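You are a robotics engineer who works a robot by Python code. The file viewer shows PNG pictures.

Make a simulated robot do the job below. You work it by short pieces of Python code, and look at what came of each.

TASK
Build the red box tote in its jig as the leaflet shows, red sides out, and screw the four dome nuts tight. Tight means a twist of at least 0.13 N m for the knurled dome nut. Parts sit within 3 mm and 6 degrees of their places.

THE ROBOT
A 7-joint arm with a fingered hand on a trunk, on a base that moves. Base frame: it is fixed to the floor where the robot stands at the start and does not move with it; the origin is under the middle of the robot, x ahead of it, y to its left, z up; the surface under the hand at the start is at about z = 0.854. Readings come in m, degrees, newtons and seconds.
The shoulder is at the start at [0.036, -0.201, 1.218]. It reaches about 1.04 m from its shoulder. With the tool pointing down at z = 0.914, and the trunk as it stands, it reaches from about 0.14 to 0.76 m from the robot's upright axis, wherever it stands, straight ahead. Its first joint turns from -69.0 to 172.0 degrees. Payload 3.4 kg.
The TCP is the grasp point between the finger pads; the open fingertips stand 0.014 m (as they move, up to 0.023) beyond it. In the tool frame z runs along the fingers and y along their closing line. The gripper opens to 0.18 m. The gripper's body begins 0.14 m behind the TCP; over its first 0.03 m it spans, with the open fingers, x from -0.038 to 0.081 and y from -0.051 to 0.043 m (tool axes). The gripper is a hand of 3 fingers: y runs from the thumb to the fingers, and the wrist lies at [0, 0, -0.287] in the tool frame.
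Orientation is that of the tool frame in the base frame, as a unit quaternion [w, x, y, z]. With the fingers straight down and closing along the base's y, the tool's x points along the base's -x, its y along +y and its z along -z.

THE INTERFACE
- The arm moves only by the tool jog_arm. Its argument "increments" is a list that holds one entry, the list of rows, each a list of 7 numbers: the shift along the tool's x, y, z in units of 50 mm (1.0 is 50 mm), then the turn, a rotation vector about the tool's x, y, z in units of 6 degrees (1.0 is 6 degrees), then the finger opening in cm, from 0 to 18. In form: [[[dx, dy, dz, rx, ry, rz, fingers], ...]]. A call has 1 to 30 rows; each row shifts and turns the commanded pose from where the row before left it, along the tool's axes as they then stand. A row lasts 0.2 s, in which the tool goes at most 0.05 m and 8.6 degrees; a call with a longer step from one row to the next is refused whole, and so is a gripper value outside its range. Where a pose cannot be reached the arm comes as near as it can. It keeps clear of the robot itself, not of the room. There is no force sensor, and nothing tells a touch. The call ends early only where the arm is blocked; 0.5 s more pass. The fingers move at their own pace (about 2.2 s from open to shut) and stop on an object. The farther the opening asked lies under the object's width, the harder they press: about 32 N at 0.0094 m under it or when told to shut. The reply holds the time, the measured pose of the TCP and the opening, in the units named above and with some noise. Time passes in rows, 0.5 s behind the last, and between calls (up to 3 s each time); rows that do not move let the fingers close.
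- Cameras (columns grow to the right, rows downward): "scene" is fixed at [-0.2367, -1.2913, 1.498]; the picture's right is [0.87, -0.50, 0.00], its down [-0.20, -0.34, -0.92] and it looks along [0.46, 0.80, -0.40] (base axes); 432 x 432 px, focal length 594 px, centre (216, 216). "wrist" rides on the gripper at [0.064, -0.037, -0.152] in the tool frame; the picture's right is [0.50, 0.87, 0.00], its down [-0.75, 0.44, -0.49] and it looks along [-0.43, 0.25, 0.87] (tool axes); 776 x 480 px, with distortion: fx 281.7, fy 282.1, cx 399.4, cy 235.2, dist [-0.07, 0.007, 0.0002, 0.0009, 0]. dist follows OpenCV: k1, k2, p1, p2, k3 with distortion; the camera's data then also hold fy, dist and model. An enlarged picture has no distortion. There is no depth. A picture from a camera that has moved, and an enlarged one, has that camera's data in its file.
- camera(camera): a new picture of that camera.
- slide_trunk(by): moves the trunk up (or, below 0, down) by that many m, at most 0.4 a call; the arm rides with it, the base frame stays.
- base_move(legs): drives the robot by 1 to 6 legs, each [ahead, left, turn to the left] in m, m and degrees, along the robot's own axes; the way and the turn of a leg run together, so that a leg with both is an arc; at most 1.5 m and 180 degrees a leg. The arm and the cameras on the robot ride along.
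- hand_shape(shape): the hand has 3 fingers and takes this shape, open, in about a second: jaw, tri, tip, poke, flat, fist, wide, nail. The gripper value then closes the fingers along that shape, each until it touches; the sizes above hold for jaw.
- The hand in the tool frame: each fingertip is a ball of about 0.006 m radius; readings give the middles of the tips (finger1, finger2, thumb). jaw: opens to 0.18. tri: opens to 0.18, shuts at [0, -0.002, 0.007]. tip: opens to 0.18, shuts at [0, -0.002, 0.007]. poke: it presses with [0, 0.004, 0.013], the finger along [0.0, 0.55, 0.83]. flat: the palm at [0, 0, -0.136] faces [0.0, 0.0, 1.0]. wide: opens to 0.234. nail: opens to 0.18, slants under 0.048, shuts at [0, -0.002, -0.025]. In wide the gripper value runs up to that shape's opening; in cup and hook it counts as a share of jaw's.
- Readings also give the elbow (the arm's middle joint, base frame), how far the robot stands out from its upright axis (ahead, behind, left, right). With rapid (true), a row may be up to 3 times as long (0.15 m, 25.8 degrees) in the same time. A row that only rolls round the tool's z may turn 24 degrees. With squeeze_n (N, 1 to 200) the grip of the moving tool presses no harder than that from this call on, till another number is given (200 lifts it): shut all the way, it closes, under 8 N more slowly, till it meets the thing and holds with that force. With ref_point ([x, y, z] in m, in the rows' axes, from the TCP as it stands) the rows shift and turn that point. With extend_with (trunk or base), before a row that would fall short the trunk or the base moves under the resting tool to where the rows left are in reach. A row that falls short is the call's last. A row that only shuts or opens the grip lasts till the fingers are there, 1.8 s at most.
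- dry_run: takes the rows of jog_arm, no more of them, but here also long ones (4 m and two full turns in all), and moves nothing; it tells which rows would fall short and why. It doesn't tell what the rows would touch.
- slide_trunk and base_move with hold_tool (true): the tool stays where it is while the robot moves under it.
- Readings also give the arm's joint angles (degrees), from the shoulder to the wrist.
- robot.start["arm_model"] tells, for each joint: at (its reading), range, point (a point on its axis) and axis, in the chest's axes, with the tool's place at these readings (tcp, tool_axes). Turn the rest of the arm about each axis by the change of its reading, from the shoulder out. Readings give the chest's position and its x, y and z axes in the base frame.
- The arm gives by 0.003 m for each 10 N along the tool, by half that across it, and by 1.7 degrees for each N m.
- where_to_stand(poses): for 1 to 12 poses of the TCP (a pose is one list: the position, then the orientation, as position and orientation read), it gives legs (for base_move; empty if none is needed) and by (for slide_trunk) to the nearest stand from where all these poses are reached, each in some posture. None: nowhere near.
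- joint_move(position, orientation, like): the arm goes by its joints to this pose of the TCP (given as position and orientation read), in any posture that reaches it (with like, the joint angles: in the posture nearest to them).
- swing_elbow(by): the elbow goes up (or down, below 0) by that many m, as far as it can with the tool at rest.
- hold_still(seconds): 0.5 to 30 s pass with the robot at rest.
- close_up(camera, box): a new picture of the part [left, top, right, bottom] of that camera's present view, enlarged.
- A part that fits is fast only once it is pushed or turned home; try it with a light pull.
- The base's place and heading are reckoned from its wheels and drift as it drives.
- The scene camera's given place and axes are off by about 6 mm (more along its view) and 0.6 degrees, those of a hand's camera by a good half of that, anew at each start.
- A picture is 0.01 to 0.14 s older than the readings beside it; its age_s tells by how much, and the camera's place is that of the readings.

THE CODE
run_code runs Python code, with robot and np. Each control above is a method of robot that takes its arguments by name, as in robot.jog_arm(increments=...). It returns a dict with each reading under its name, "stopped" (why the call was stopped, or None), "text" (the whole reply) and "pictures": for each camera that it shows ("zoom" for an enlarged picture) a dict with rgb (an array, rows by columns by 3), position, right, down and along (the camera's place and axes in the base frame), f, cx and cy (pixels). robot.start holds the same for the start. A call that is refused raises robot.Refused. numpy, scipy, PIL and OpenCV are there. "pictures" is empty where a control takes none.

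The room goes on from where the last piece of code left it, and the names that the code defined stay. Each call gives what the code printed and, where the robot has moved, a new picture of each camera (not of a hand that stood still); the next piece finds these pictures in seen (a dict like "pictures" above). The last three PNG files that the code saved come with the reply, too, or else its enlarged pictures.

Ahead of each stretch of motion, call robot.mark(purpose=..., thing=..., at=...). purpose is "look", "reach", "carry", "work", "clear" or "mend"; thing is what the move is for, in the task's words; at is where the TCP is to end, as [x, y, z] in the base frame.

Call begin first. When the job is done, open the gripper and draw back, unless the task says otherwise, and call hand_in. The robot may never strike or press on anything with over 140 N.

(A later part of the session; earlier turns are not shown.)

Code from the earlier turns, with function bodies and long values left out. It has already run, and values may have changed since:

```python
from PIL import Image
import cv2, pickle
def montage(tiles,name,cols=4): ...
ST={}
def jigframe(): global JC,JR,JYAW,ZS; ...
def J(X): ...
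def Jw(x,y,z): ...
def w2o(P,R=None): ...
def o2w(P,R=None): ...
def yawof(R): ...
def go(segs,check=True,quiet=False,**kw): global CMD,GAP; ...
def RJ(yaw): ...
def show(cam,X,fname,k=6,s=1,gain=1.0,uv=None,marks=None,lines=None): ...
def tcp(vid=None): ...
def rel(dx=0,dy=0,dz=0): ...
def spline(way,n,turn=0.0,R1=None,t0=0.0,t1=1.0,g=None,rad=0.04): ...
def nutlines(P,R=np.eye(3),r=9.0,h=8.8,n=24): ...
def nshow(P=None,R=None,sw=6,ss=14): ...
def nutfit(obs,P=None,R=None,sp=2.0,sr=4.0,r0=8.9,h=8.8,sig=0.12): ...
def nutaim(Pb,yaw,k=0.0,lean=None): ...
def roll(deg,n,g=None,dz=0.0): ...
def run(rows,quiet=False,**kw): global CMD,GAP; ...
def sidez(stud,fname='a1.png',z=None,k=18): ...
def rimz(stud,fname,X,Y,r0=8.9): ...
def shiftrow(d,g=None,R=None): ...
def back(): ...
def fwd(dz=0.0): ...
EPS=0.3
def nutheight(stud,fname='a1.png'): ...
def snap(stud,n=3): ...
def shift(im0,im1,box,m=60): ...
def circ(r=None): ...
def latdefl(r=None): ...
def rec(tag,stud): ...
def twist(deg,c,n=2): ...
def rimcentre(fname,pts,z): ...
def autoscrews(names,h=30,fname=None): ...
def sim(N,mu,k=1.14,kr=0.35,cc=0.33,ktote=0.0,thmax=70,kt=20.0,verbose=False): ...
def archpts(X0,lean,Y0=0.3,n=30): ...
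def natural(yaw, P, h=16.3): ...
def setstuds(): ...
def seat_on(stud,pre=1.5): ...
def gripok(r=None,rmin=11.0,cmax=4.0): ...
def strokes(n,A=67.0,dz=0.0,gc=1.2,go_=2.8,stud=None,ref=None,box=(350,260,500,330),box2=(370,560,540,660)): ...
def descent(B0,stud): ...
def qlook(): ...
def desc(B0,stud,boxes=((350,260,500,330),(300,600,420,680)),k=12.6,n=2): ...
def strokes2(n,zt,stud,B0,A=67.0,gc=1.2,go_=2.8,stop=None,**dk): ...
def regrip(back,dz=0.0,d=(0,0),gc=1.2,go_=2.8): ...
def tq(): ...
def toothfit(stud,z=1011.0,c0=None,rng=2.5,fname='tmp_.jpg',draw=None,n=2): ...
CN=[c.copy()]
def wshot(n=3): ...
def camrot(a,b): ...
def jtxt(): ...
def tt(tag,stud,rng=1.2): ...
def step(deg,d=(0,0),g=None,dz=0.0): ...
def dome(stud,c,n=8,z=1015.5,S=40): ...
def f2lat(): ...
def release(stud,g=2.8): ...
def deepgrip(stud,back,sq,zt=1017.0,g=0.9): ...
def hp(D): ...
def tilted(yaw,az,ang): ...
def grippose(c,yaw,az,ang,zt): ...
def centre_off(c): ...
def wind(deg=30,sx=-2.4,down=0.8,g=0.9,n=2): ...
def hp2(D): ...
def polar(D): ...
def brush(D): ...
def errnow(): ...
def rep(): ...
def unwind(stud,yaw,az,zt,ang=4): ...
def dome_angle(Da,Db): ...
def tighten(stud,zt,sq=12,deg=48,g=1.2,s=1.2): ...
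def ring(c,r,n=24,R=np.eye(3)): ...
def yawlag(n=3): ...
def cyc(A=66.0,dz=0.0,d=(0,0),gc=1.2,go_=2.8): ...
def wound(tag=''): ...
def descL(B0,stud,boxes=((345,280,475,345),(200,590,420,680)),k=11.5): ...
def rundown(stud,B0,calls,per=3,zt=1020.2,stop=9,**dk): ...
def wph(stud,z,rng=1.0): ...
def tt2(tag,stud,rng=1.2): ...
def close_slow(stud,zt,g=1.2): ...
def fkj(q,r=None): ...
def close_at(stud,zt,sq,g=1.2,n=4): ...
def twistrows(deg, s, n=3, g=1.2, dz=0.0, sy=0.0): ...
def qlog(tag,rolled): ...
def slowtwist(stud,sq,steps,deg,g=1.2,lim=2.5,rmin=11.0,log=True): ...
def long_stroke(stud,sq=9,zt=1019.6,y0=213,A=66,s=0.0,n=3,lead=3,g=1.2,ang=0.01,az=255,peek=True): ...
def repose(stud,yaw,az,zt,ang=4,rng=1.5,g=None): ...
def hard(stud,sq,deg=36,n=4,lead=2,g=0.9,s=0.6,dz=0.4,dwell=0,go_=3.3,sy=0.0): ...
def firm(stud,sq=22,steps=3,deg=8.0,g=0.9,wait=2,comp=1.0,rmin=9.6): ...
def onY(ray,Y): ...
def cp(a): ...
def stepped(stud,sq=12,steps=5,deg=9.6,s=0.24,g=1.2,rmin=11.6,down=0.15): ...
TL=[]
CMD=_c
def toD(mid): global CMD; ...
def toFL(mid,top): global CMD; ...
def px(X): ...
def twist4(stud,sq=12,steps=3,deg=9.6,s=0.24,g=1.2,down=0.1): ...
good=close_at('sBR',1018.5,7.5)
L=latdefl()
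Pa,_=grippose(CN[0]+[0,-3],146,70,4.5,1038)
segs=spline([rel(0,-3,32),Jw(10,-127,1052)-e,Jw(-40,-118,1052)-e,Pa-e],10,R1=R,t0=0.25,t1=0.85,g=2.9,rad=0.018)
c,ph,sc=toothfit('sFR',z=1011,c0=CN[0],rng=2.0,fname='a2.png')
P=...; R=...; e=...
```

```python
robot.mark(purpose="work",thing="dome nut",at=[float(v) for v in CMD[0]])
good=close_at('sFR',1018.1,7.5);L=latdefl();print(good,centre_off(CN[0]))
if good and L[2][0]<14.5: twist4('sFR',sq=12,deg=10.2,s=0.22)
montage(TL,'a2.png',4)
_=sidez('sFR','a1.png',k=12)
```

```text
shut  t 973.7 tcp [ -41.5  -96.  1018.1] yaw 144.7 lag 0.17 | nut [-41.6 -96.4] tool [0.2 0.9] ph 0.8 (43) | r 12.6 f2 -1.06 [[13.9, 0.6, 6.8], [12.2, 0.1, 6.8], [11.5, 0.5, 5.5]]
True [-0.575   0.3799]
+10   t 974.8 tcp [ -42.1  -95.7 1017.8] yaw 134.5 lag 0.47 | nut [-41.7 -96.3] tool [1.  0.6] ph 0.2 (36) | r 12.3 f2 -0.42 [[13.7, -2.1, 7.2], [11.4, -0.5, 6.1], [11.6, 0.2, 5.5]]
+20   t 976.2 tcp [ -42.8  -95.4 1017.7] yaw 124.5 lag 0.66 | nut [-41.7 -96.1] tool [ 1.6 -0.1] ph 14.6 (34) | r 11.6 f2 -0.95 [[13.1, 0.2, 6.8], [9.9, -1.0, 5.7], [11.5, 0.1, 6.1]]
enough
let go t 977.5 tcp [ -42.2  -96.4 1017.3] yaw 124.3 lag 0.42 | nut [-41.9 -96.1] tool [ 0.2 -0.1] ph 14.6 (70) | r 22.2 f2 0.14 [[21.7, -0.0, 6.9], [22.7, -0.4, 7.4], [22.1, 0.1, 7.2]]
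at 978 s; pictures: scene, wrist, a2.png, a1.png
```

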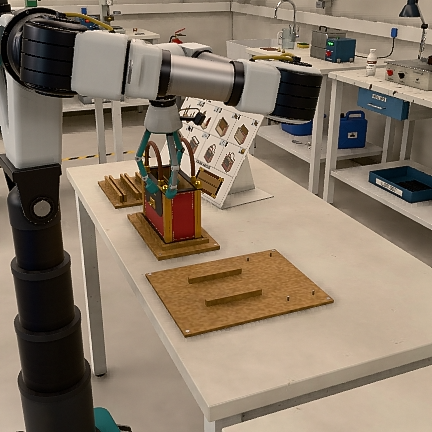

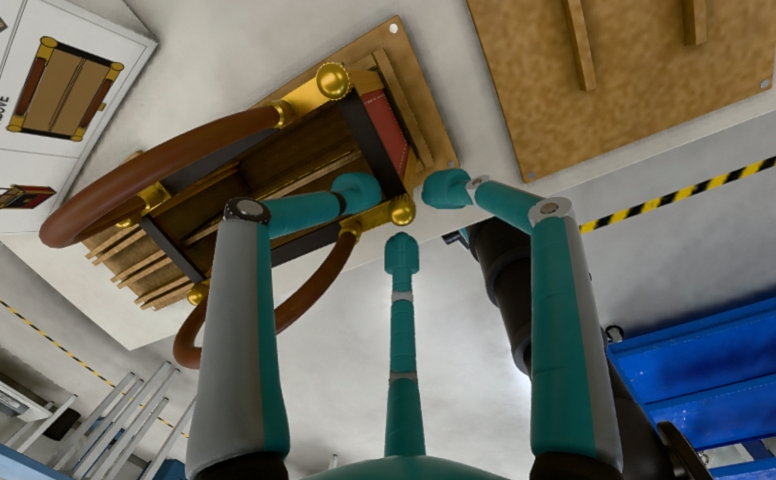

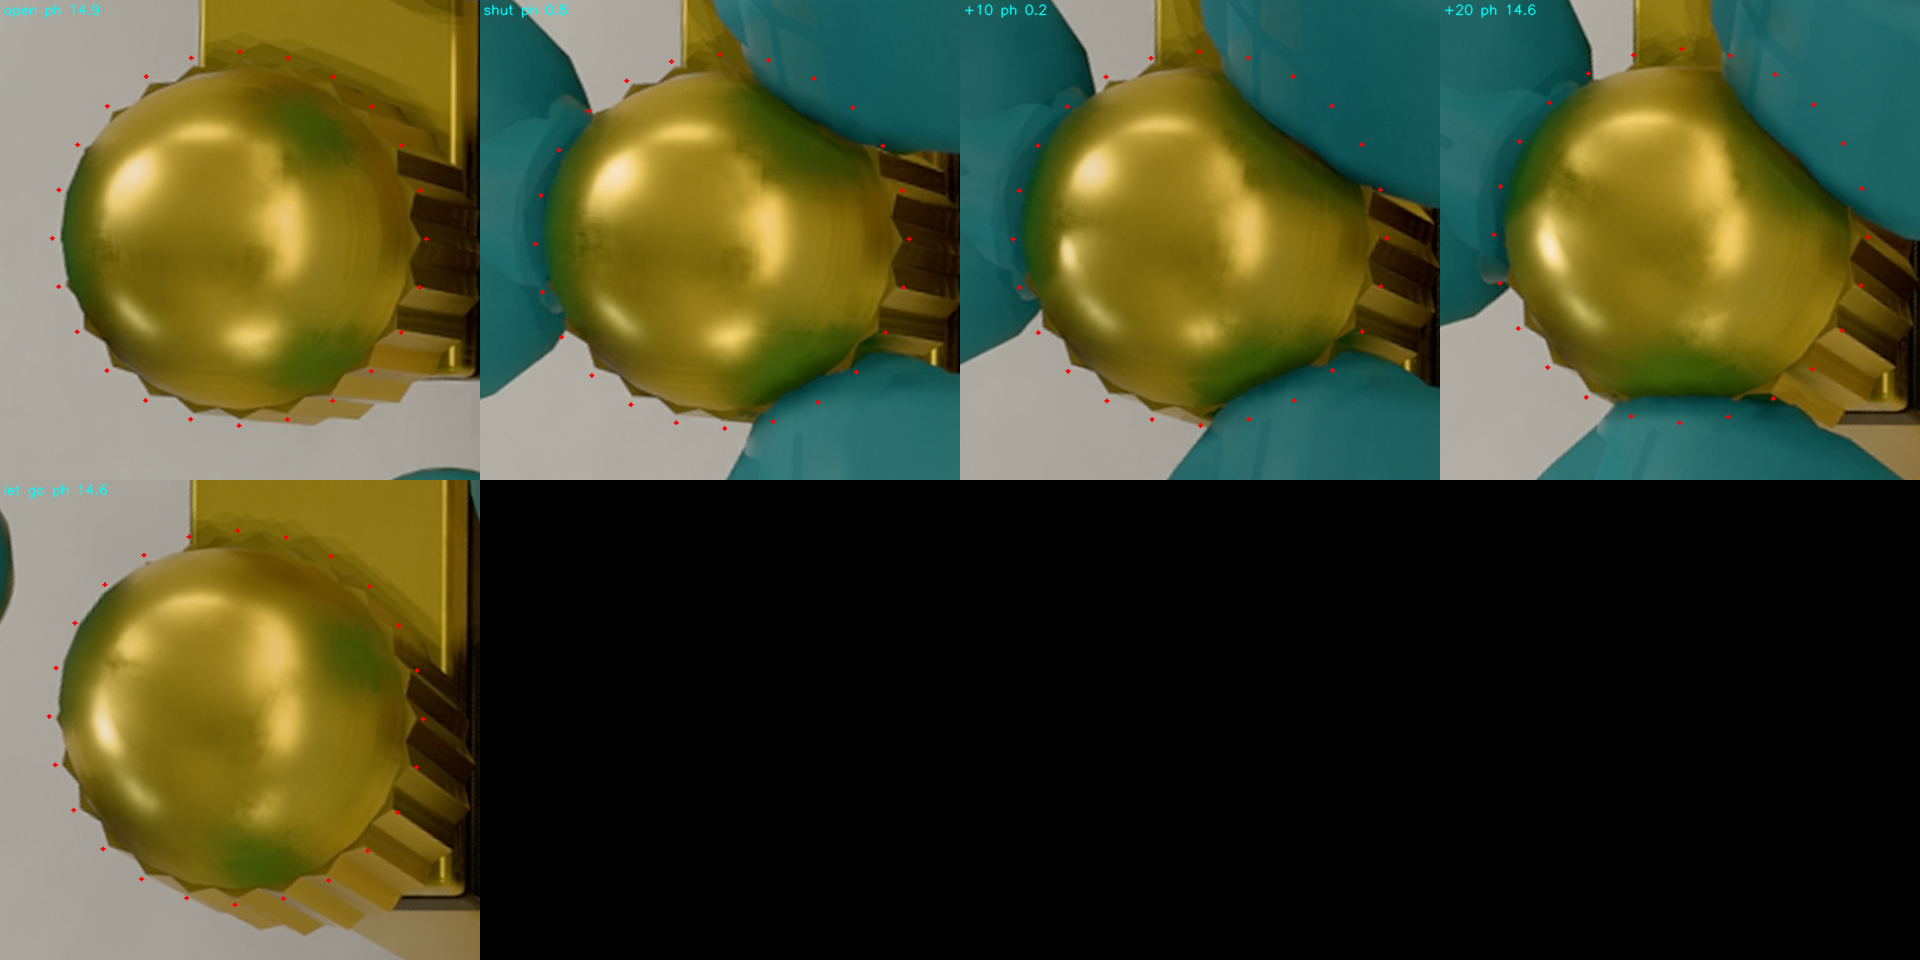

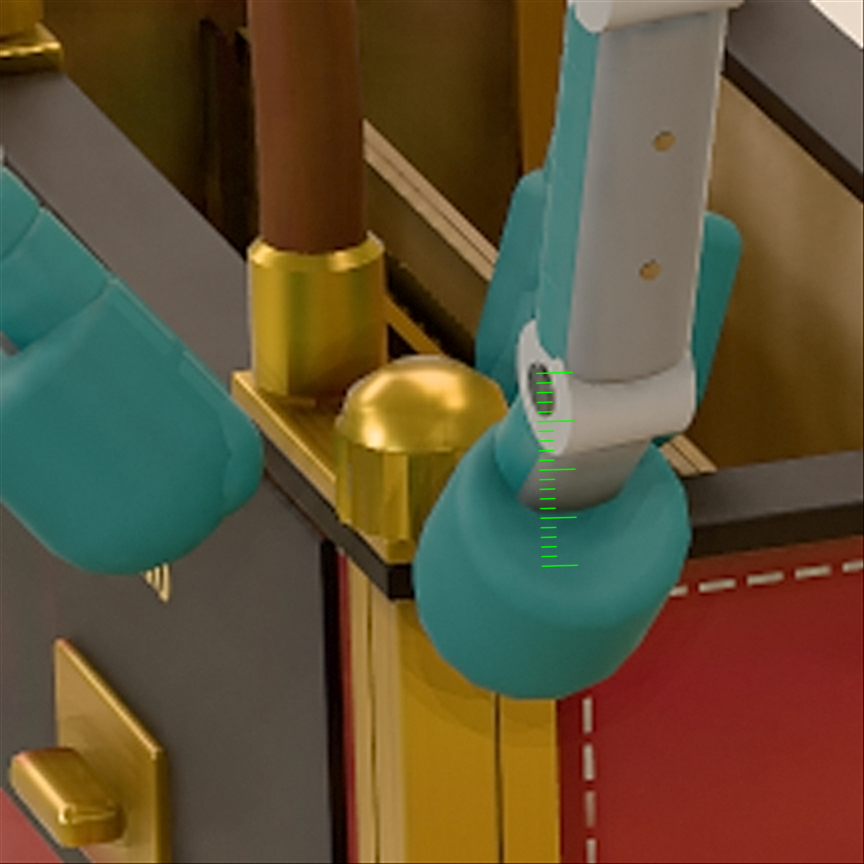

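```python
TL.clear()
repose('sFR',133,80,1018.0,ang=4.5,g=2.9)
good=close_at('sFR',1018.0,7.5);L=latdefl();print(good,centre_off(CN[0]))
if good and L[2][0]<14.5: twist4('sFR',sq=12,deg=9.6,s=0.22)
montage(TL,'a2.png',4)
_=sidez('sFR','a1.png',k=12)
```

```text
open  t 978.3 tcp [ -40.9  -94.9 1017.7] yaw 133.4 lag 0.29 | nut [-41.8 -96.1] tool [0.6 1.9] ph 14.8 (73) | r 21.5 f2 0.18 [[21.5, 0.1, 7.2], [22.7, -0.4, 7.4], [20.3, -0.2, 6.8]]
shut  t 979.5 tcp [ -41.6  -95.8 1018.2] yaw 132.1 lag 0.53 | nut [-41.7 -96.2] tool [0.5 0.9] ph 14.8 (48) | r 12.9 f2 0.18 [[13.8, -0.2, 7.2], [12.7, 0.3, 7.6], [12.2, 0.3, 6.6]]
True [-0.2221  0.195 ]
+9    t 980.5 tcp [ -41.5  -95.5 1017.8] yaw 122.0 lag 0.35 | nut [-41.6 -96.2] tool [1.  0.8] ph 0.3 (39) | r 12.6 f2 -1.06 [[14.1, -1.7, 5.9], [12.0, -1.2, 6.0], [11.5, -0.0, 6.4]]
+19   t 981.4 tcp [ -41.3  -95.7 1017.6] yaw 112.3 lag 0.17 | nut [-41.8 -96.3] tool [0.8 1. ] ph 0.4 (37) | r 13.1 f2 0.46 [[13.5, -2.0, 5.6], [13.5, 0.0, 6.6], [12.1, -0.2, 6.0]]
+28   t 982.2 tcp [ -41.4  -95.5 1017.8] yaw 102.8 lag 0.39 | nut [-41.8 -96.1] tool [0.9 0.8] ph 0.2 (36) | r 12.9 f2 -1.34 [[13.4, -3.0, 6.1], [12.7, -1.8, 6.4], [12.1, -0.2, 6.0]]
let go t 984.0 tcp [ -42.4  -95.6 1018. ] yaw 92.5 lag 0.20 | nut [-42.  -95.9] tool [ 0.9 -0.2] ph 14.7 (67) | r 21.4 f2 -0.10 [[21.5, -0.5, 7.1], [20.8, -0.7, 6.6], [21.7, 0.3, 8.2]]
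at 984 s; pictures: scene, wrist, a2.png, a1.png
```

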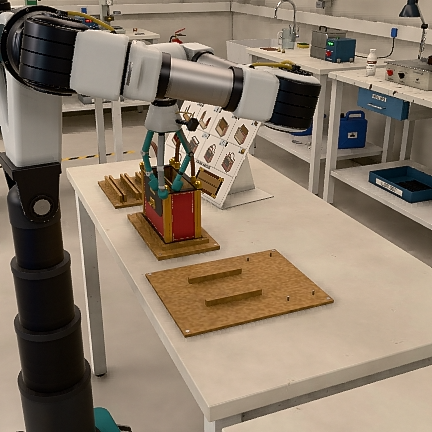

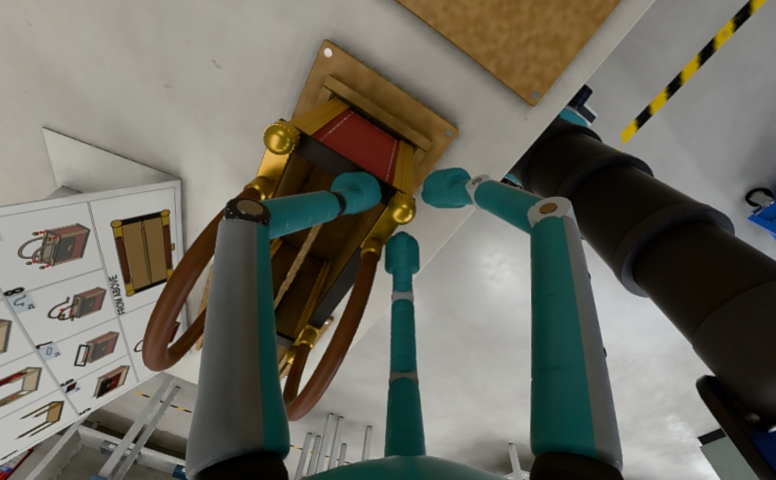

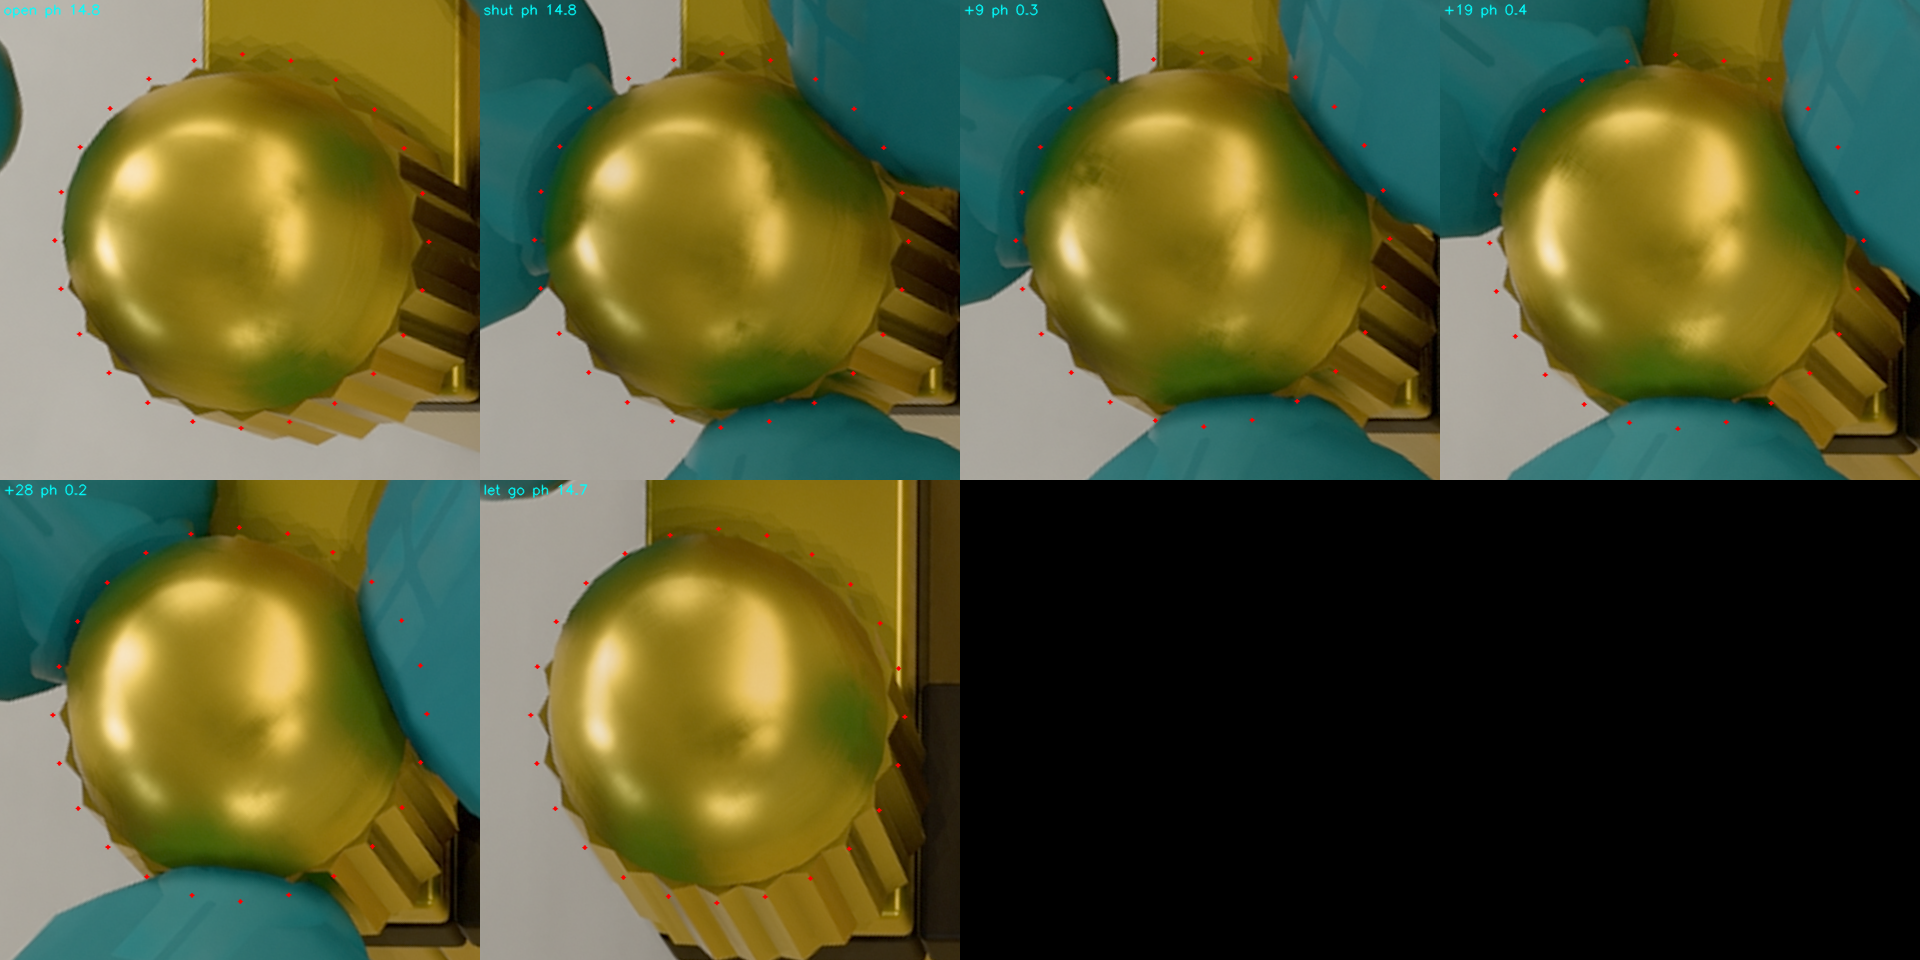

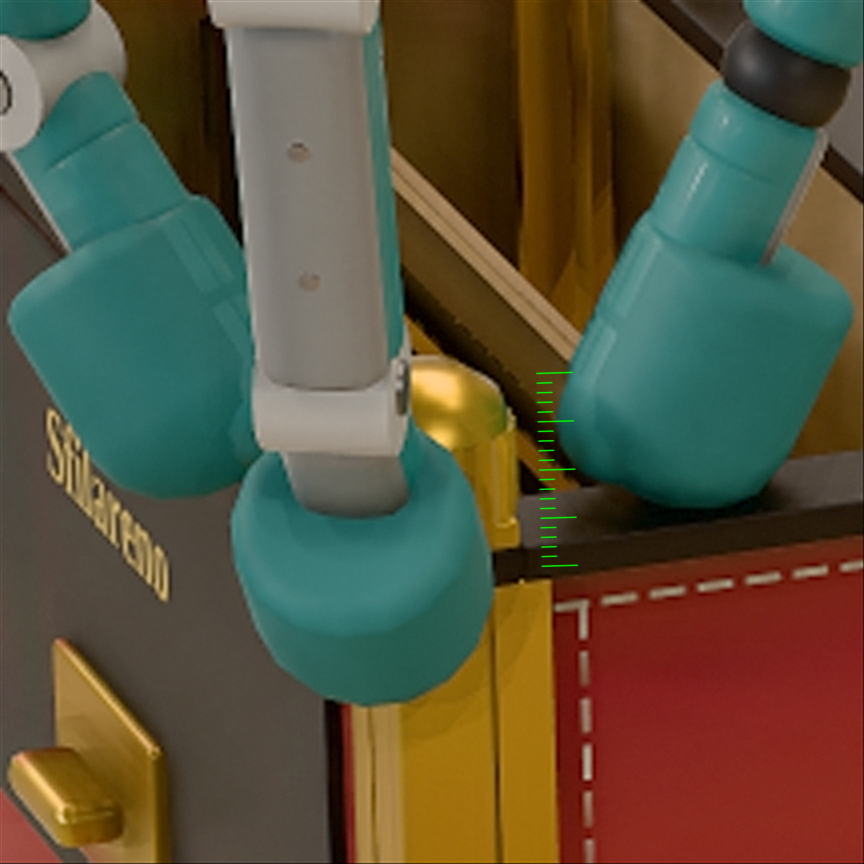

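```python
c,ph,sc=toothfit('sBR',z=1011,c0=np.array([40.0,-96.3]),rng=2.0,fname='a2.png');print(c,ph,sc)
CN[0]=c if sc>40 else np.array([40.0,-96.3])
P,R=grippose(CN[0],145,70,5,1018.3)
e=JR@np.array([2.5,0.0,-0.8])/1000
robot.mark(purpose="reach",thing="dome nut",at=w2o(P).tolist())
Pa,_=grippose(CN[0]+[0,-3],145,70,5,1038)
segs=spline([rel(-1,-6,32),Jw(-22,-130,1052)-e,Jw(38,-120,1052)-e,Pa-e],11,R1=R,t0=0.15,t1=0.8,g=2.9,rad=0.018)
for s_ in segs: print(J(s_['P']+e).round(0),round(yawof(s_['R'])-JYAW),end=' | ')
go(segs,quiet=True)
qlook();c,ph,sc=toothfit('sBR',z=1011,c0=CN[0],rng=2.0,fname='a2.png');print(J(tcp()[0]).round(1),c,ph,sc)
if sc>40 and np.linalg.norm(c-CN[0])<2:
    CN[0]=c;P,R=grippose(CN[0],145,70,5,1018.3);e=errnow()
    go([dict(P=P-0.9*e,R=R,n=3)],quiet=True)
    TL.clear();tt2('open','sBR',rng=1.5);print(centre_off(CN[0]))
_=sidez('sBR','a1.png',k=12)
```

```text
[ 40.2919 -96.465 ] 12.508808073249153 73.71414224783268
[ -44.  -96. 1022.] 92 | [ -44.  -97. 1030.] 95 | [ -43. -102. 1043.] 102 | [ -34. -114. 1051.] 110 | [ -21. -126. 1052.] 117 | [  -3. -127. 1052.] 124 | [  14. -124. 1052.] 132 | [  31. -119. 1051.] 139 | [  39. -109. 1045.] 145 | [  40. -102. 1040.] 145 | [  40.  -99. 1038.] 145 | [  41.8  -98.3 1037.3] [ 39.9122 -96.6303] 12.698361102983391 78.97238167452568
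open  t 987.7 tcp [  39.8  -95.8 1017.9] yaw 145.3 lag 0.23 | nut [ 40.1 -96.7] tool [0.9 1.2] ph 12.9 (76) | r 20.5 f2 0.18 [[20.2, -0.4, 7.1], [20.9, 0.5, 7.2], [20.5, -0.0, 7.5]]
[-0.2021 -0.2961]
at 988 s; pictures: scene, wrist, a2.png, a1.png
```

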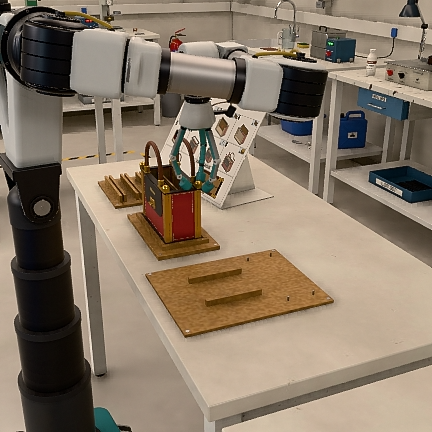

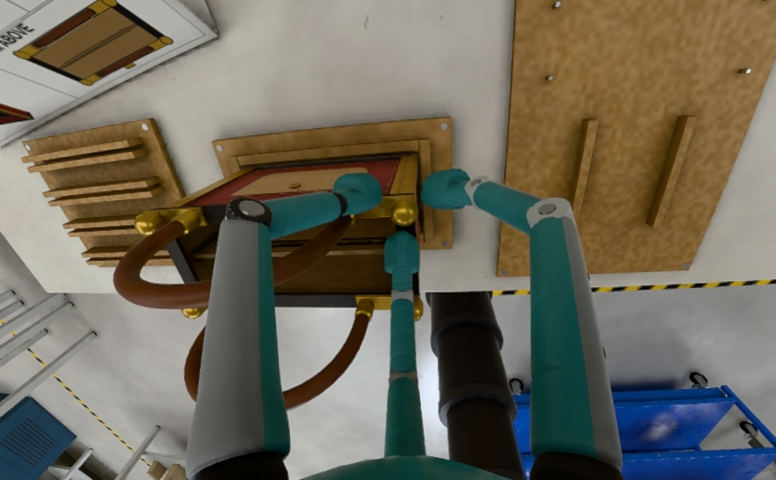

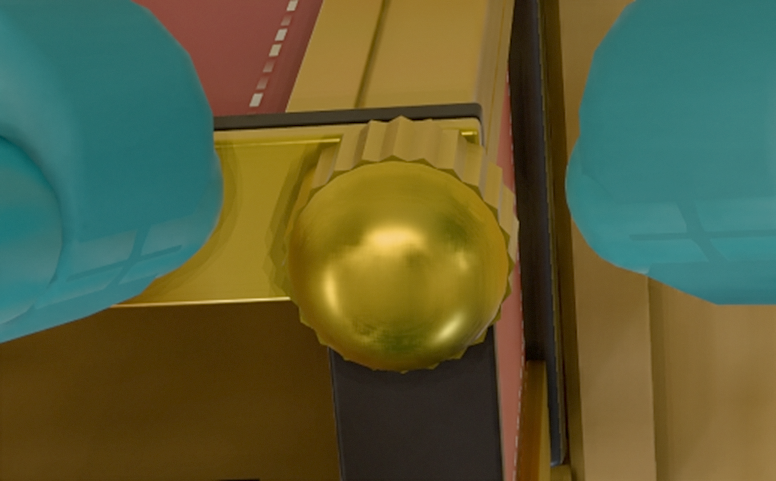

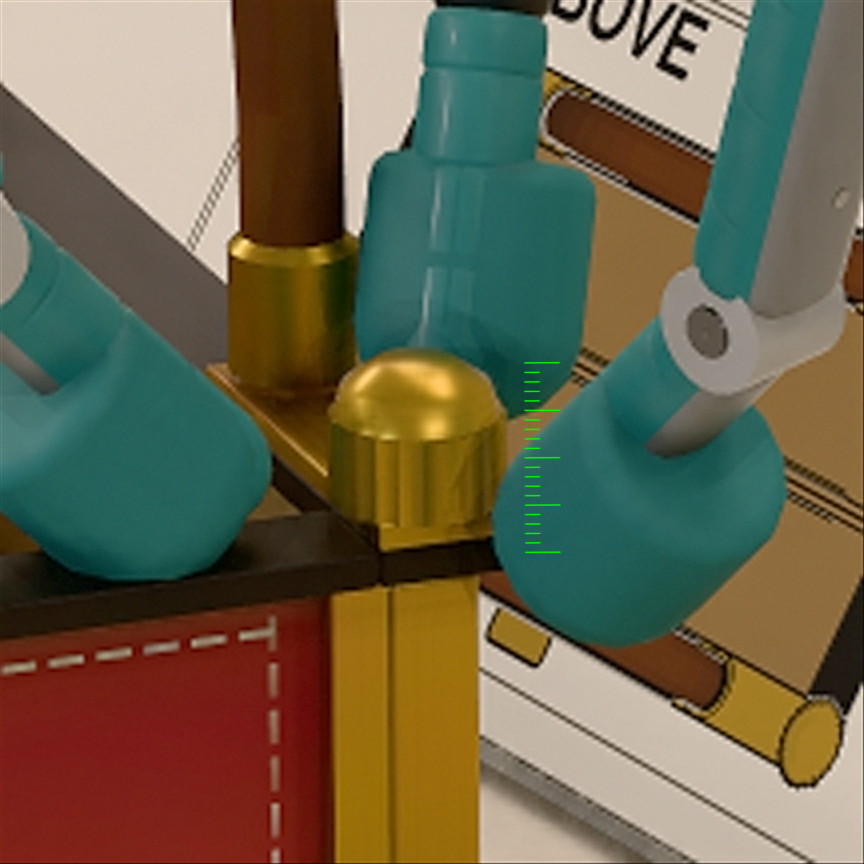

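```python
def gauged(stud,sq=13,steps=4,deg=9.6,s=0.24,g=1.2,down=0.2):
    c00=CN[0].copy()
    for i in range(steps):
        rows=([[0,0,0.3/50,0,0,EPS/6,g]] if i==0 else [])+[[-s/50,0,down/50,0,0,deg/6,g]]
        run(rows,quiet=True,squeeze_n=sq,rapid=True);tt2('+%d'%(deg*(i+1)),stud);print('      q7',ST['last']['joint angles'][6])
        L=latdefl();lost=toothfit(stud,c0=CN[0],rng=0.4)[2]<18
        if lost or circ()[1]>14.6 or min(l[0] for l in L)<6: print('GRIP LOST, not opening');return None
        if circ()[1]<11.3 or np.linalg.norm(CN[0]-c00)>2.6 or L[1][1]>2.5: print('enough');break
    y0=yawof(tcp()[1]);P0=J(tcp()[0]);q0=ST['last']['joint angles'][6]
    run([[0,0,0,0,0,0,3.1]],quiet=True)
    if circ()[1]<18.5: ST['last']=robot.hold_still(seconds=0.5)
    ph=tt2('let go',stud,rng=2.4);dy=(y0-yawof(tcp()[1])+180)%360-180;dP=P0-J(tcp()[0])
    print('   spring-back %.2f deg (q7 %.1f), shift %s -> %.2f N m'%(dy,ST['last']['joint angles'][6]-q0,dP.round(1),(dy+0.075*dP[0]-0.025*dP[1])/1.7));return ph
robot.mark(purpose="work",thing="dome nut",at=[float(v) for v in CMD[0]])
good=close_at('sBR',1018.3,7.5);L=latdefl();print(good,centre_off(CN[0]))
if good and L[2][0]<14.5: gauged('sBR')
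montage(TL,'a2.png',4)
_=sidez('sBR','a1.png',k=12)
```

```text
shut  t 989.3 tcp [  39.8  -96.1 1018.5] yaw 143.9 lag 0.30 | nut [ 40.2 -96.7] tool [0.8 0.9] ph 13.0 (47) | r 13.4 f2 0.39 [[14.2, 0.1, 6.9], [12.4, 0.6, 5.6], [13.5, 0.1, 7.0]]
True [-0.0656  0.0097]
+9    t 990.3 tcp [  40.2  -96.2 1018.3] yaw 133.8 lag 0.10 | nut [ 40.2 -96.6] tool [0.6 0.8] ph 13.2 (40) | r 12.7 f2 0.14 [[12.8, -0.9, 7.1], [12.4, 0.6, 5.6], [13.0, 0.5, 6.8]]
      q7 46.7
+19   t 991.2 tcp [  40.1  -95.7 1018.4] yaw 124.6 lag 0.47 | nut [ 39.9 -96.5] tool [0.9 1.2] ph 12.6 (40) | r 12.7 f2 -0.74 [[13.5, -1.9, 6.9], [11.4, -0.8, 6.5], [13.0, 0.5, 6.8]]
      q7 55.9
+28   t 992.0 tcp [  40.1  -95.9 1018.3] yaw 115.2 lag 0.65 | nut [ 39.1 -96.6] tool [0.6 1.6] ph 13.5 (34) | r 12.3 f2 -1.10 [[13.5, -1.9, 6.9], [11.4, -0.8, 6.5], [11.7, -0.4, 5.3]]
      q7 65.0
+38   t 992.9 tcp [  39.3  -92.7 1018.8] yaw 105.5 lag 0.60 | nut [ 37.8 -97.8] tool [5.  3.2] ph 4.3 (10) | r 10.9 f2 3.58 [[3.0, 11.1, 1.6], [7.3, 4.4, 4.0], [9.0, -0.5, 5.9]]
      q7 74.9
GRIP LOST, not opening
at 994 s; pictures: scene, wrist, a2.png, a1.png
```

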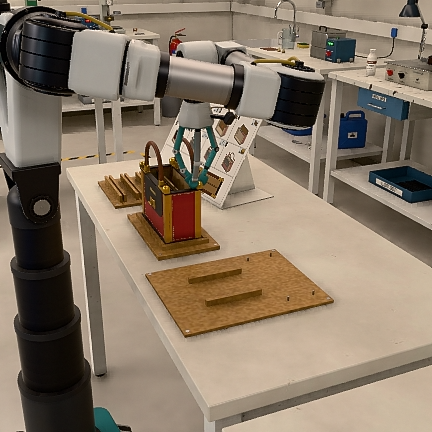

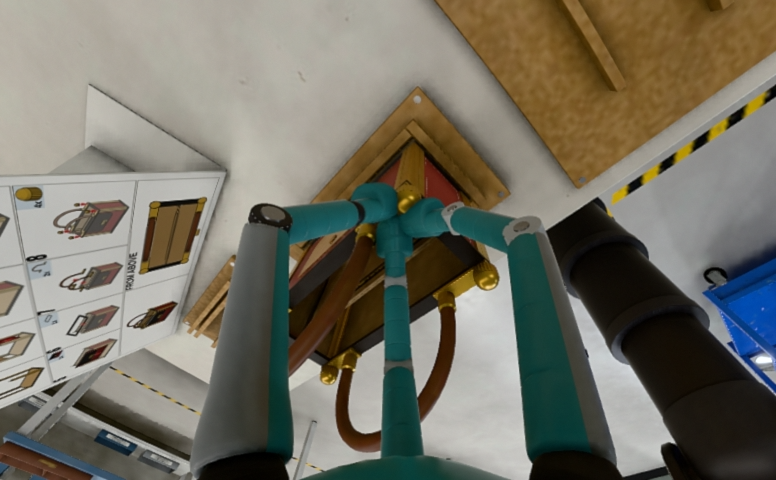

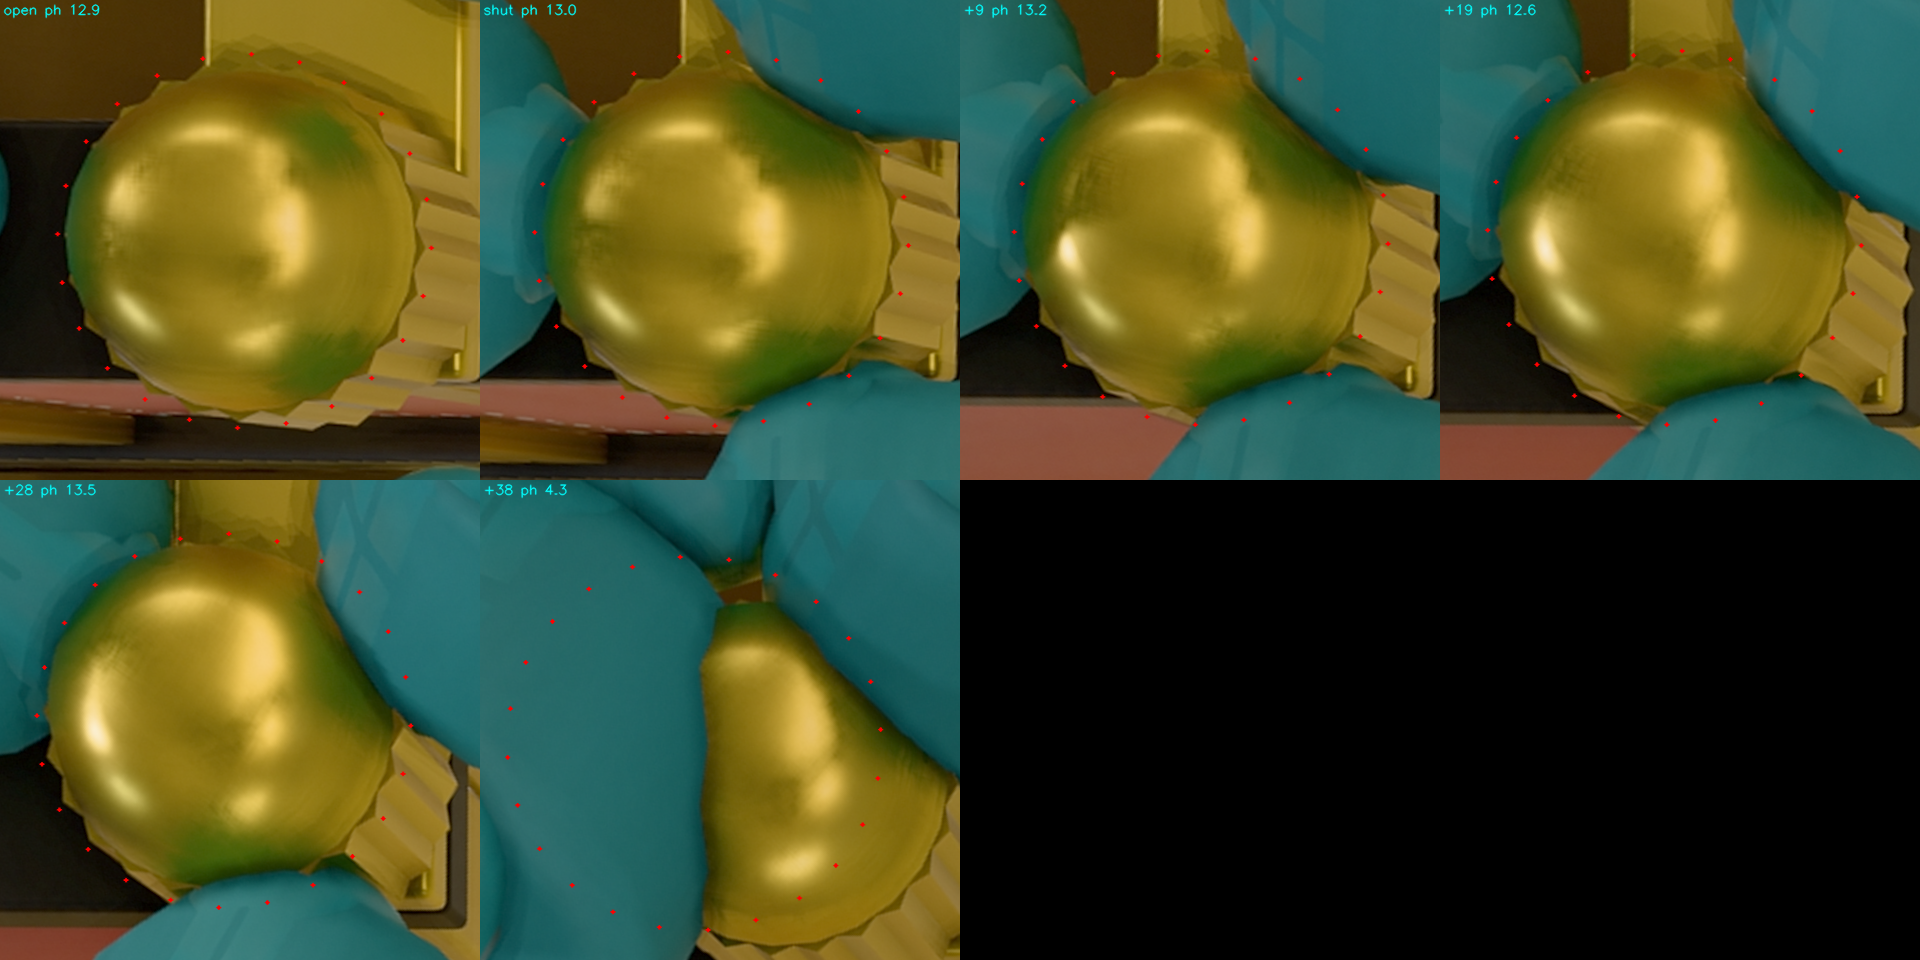

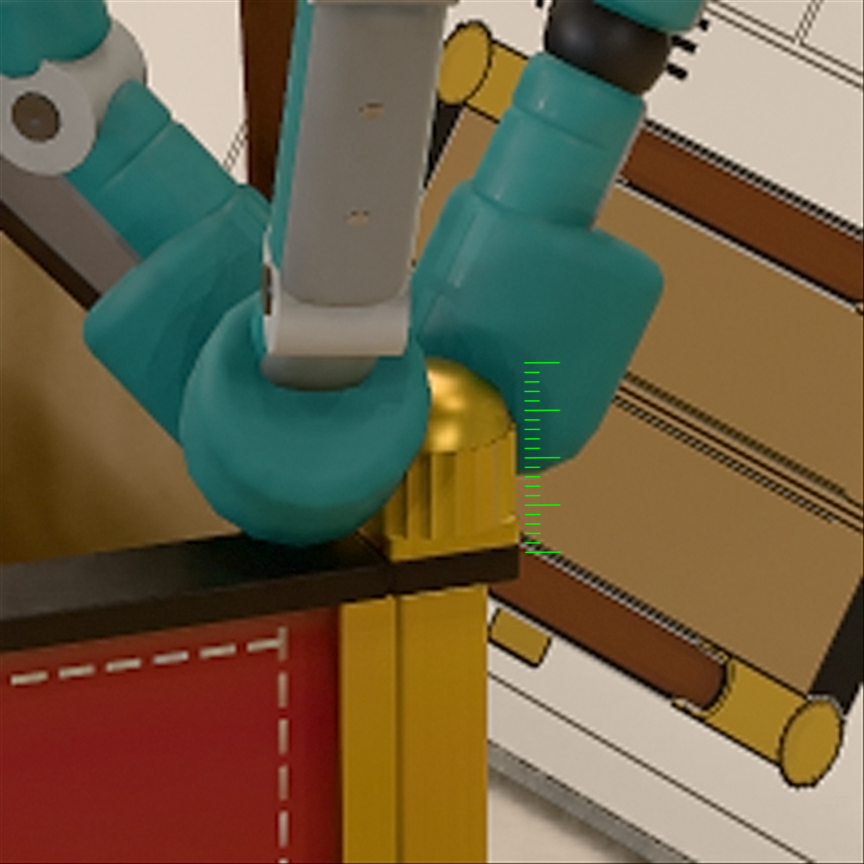

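```python
Pw,Rw=o2w(*CMD)
robot.mark(purpose="mend",thing="dome nut",at=w2o(Pw+JR@np.array([-9,2.5,7])/1000).tolist())
rows=[]
for f,fz,g_ in ((0.3,0.1,1.2),(0.3,0.2,1.6),(0.25,0.25,2.0),(0.15,0.25,2.5),(0,0.2,3.3)): rows+=step(0,(-9*f,2.5*f),g=g_,dz=7*fz)
run(rows,squeeze_n=8);print(latdefl())
TL.clear();CN[0]=np.array([40.2,-96.6]);tt2('free','sBR',rng=2.5)
montage(TL,'a2.png',4)
_=show('scene',Jw(0,0,940),'a1.png',k=3.6,s=2,gain=1.3,marks=[Jw(x,y,1018.5) for x,y in ((-42,95),(40.1,95),(-41.8,-96),(40.2,-96.5))])
```

```text
t 995.3 jig [  27.6  -93.5 1025.4] yaw 105.29 err mm [ 2.  -0.  -0.6] err deg [ 0.06 -0.26  0.37] gap 0.0338 q [78.4, 26.4, -84.7, 112.0, -102.0, 89.3, 76.7] 
   tips [[18.5, 11.4, 7.5], [-20.2, 11.4, 8.2], [-0.2, -24.0, 7.0]] base [-0.0031, -0.1418, -0.2] chest [0.0041, -0.1454, 1.365]
[[21.7, 0.6, 7.5], [23.2, 0.2, 8.2], [24.0, -0.2, 7.0]]
free  t 995.3 tcp [  30.1  -93.5 1024.2] yaw 105.3 lag 0.37 | nut [ 40.  -96.6] tool [ 6.5 -8.1] ph 11.6 (73) | r 23.0 f2 0.36 [[21.7, 0.6, 7.5], [23.2, 0.2, 8.2], [24.0, -0.2, 7.0]]
at 995 s; pictures: scene, wrist, a2.png, a1.png
```

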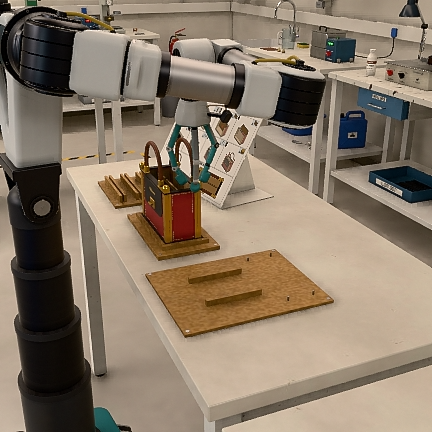

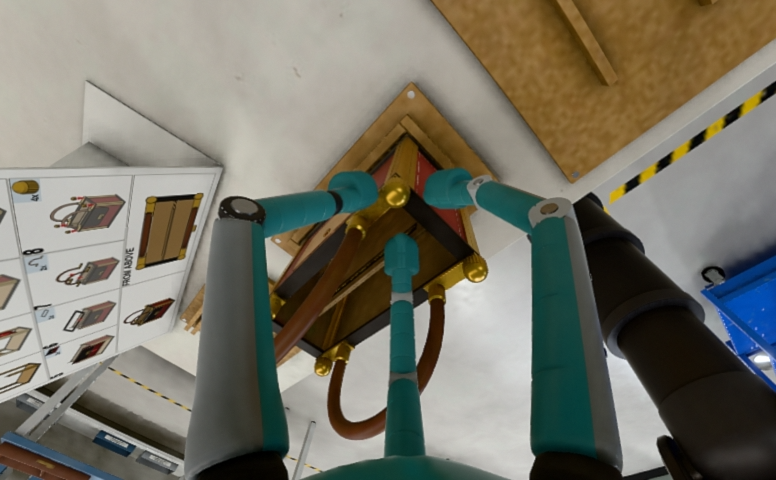

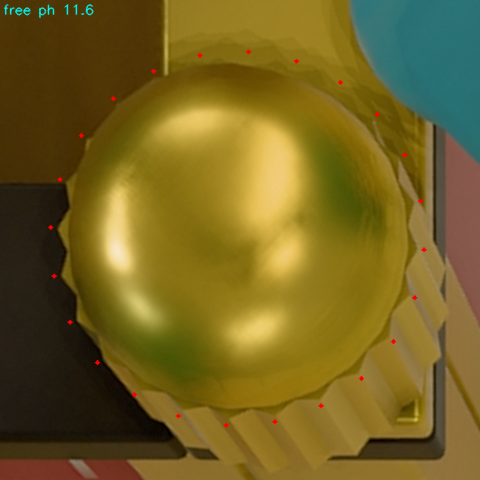

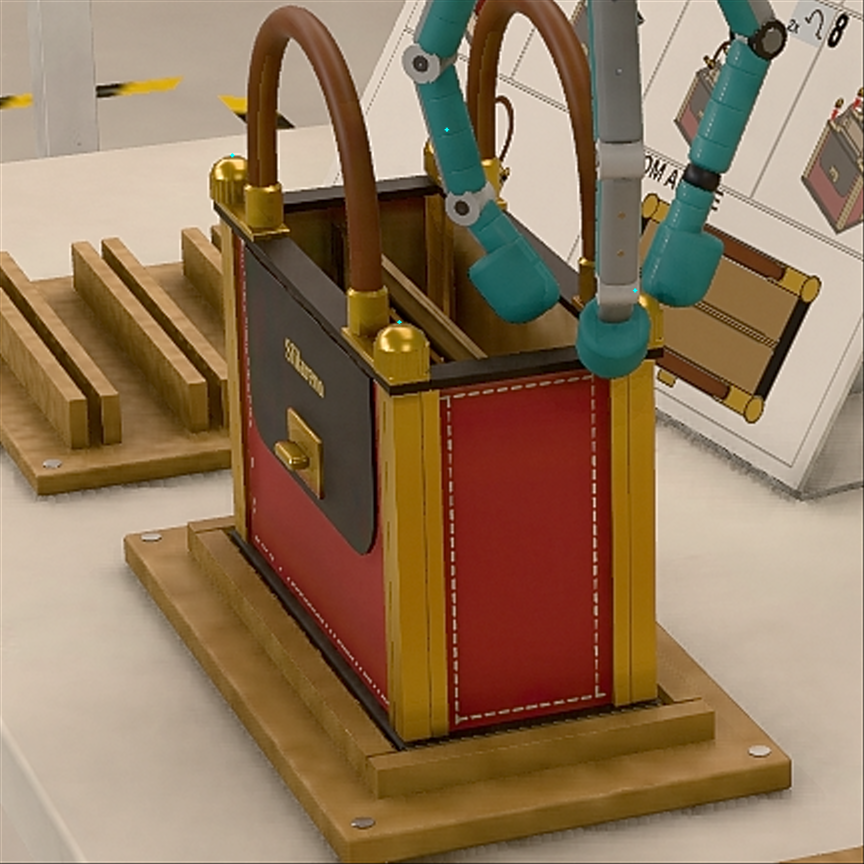

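```python
Pe=Jw(-10,-175,1185)
robot.mark(purpose="clear",thing="box tote",at=w2o(Pe).tolist())
segs=spline([rel(0,-4,36),Jw(15,-150,1110),Pe],9,R1=RJ(130),t0=0.25,t1=1.0,g=lambda i:3.3 if i<4 else 12.0,rad=0.03)
go(segs)
qlook()
_=show('scene',Jw(0,0,965),'a1.png',k=3.0,s=2,gain=1.3,marks=[Jw(x,y,1018.5) for x,y in ((-42,95),(40.1,95),(-41.8,-96),(40.2,-96.5))])
_=show('wrist',Jw(0,0,990),'a2.png',k=2.2,s=1.6,gain=1.3)
```

```text
t 997.6 jig [  -5.9 -174.4 1185.1] yaw 130.26 err mm [4.1 0.6 0.1] err deg [-0.04 -0.11  0.26] gap 0.1205 q [95.7, 33.8, -78.7, 119.5, -78.9, 100.4, 54.0] 
   tips [[58.1, 33.5, 6.7], [-57.5, 32.6, 6.5], [-0.2, -66.0, 7.9]] base [-0.0032, -0.1417, -0.2] chest [0.0041, -0.1454, 1.3654]
at 998 s; pictures: scene, wrist, a1.png, a2.png
```

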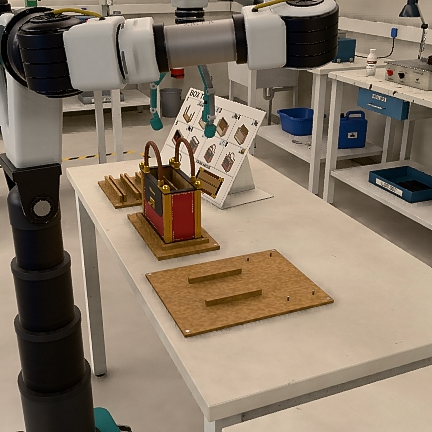

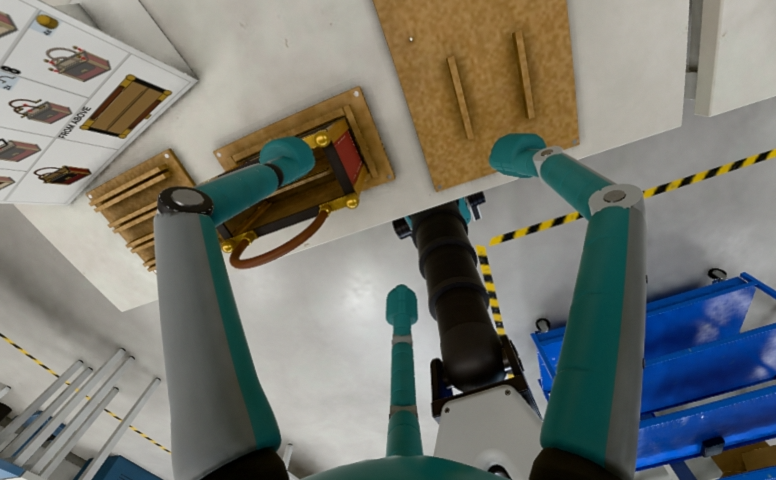

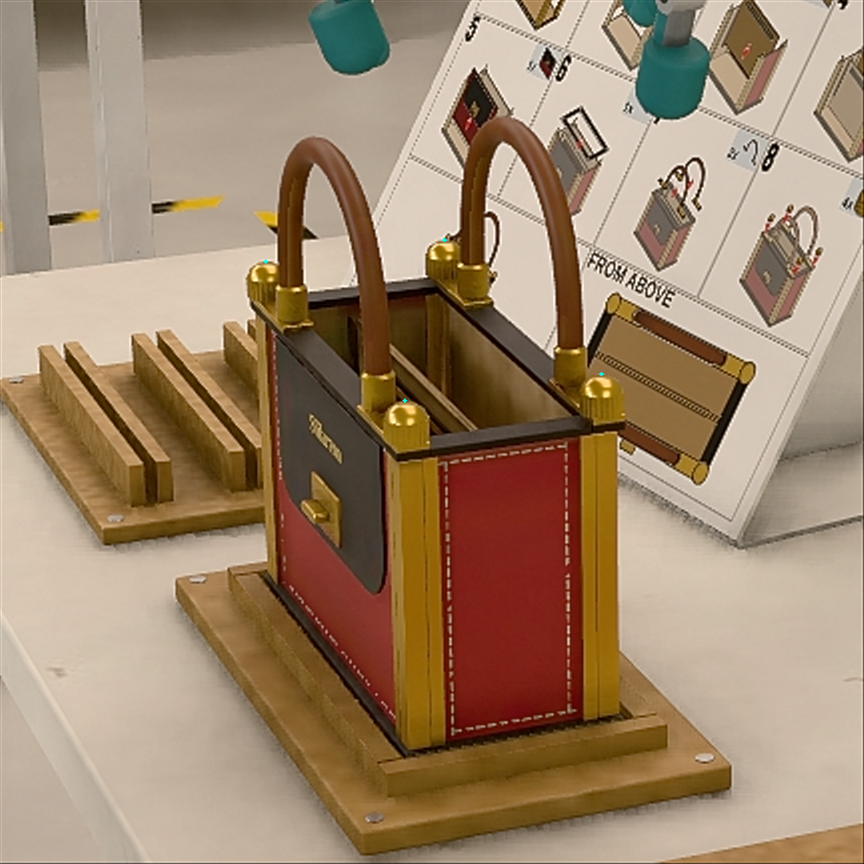

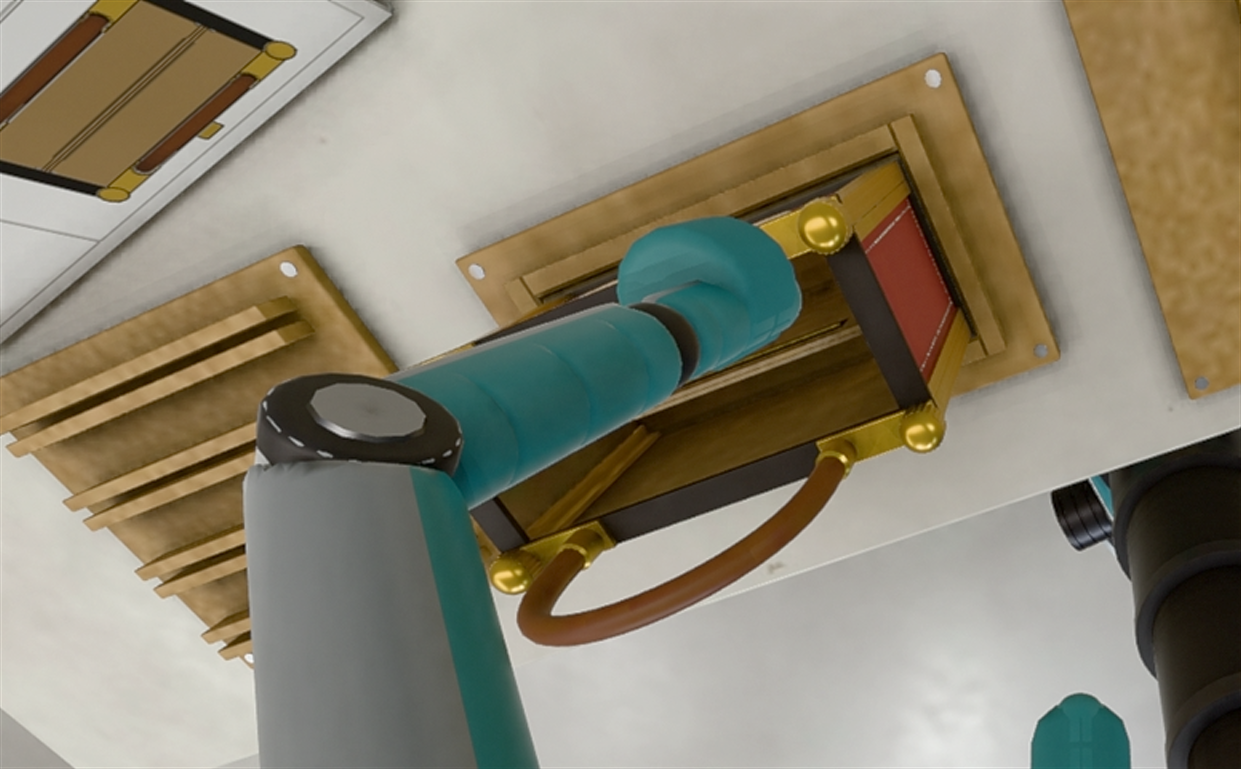

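```python
T=[]
for st,(x,y) in zip(('FL','BL','FR','BR'),((-42,95),(40.1,95),(-41.8,-96),(40.2,-96.5))):
    show('scene',Jw(x,y,1005),'tmp_.jpg',k=13,s=1,gain=1.3);im=np.array(Image.open('tmp_.jpg'));cv2.putText(im,st,(8,24),0,0.8,(0,255,255),2);T.append(im)
montage(T,'a1.png',4)
a=robot.start['pictures']['scene']['rgb'];b=robot.camera(camera='scene')['pictures']['scene']['rgb']
Image.fromarray(cv2.resize(np.hstack([a,b]),None,fx=2,fy=2,interpolation=cv2.INTER_CUBIC)).save('a2.png')
_=show('scene',Jw(0,0,985),'a3.png',k=6,s=2,gain=1.6)
for st,c0 in (('sFL',(-42,95)),('sFR',(-41.8,-96)),('sBR',(40.2,-96.5))):
    print(st,toothfit(st,z=1011,c0=np.array(c0),rng=2.0))
```

```text
sFL (array([-41.6478,  95.6236]), np.float64(12.505991826625081), np.float64(51.533905655257655))
sFR (array([-41.8518, -96.6075]), np.float64(0.4454067981482782), np.float64(72.18167369372708))
sBR (array([ 40.2278, -96.7248]), np.float64(12.54861743850735), np.float64(59.610908464013804))
at 998 s; pictures: a1.png, a2.png, a3.png
```

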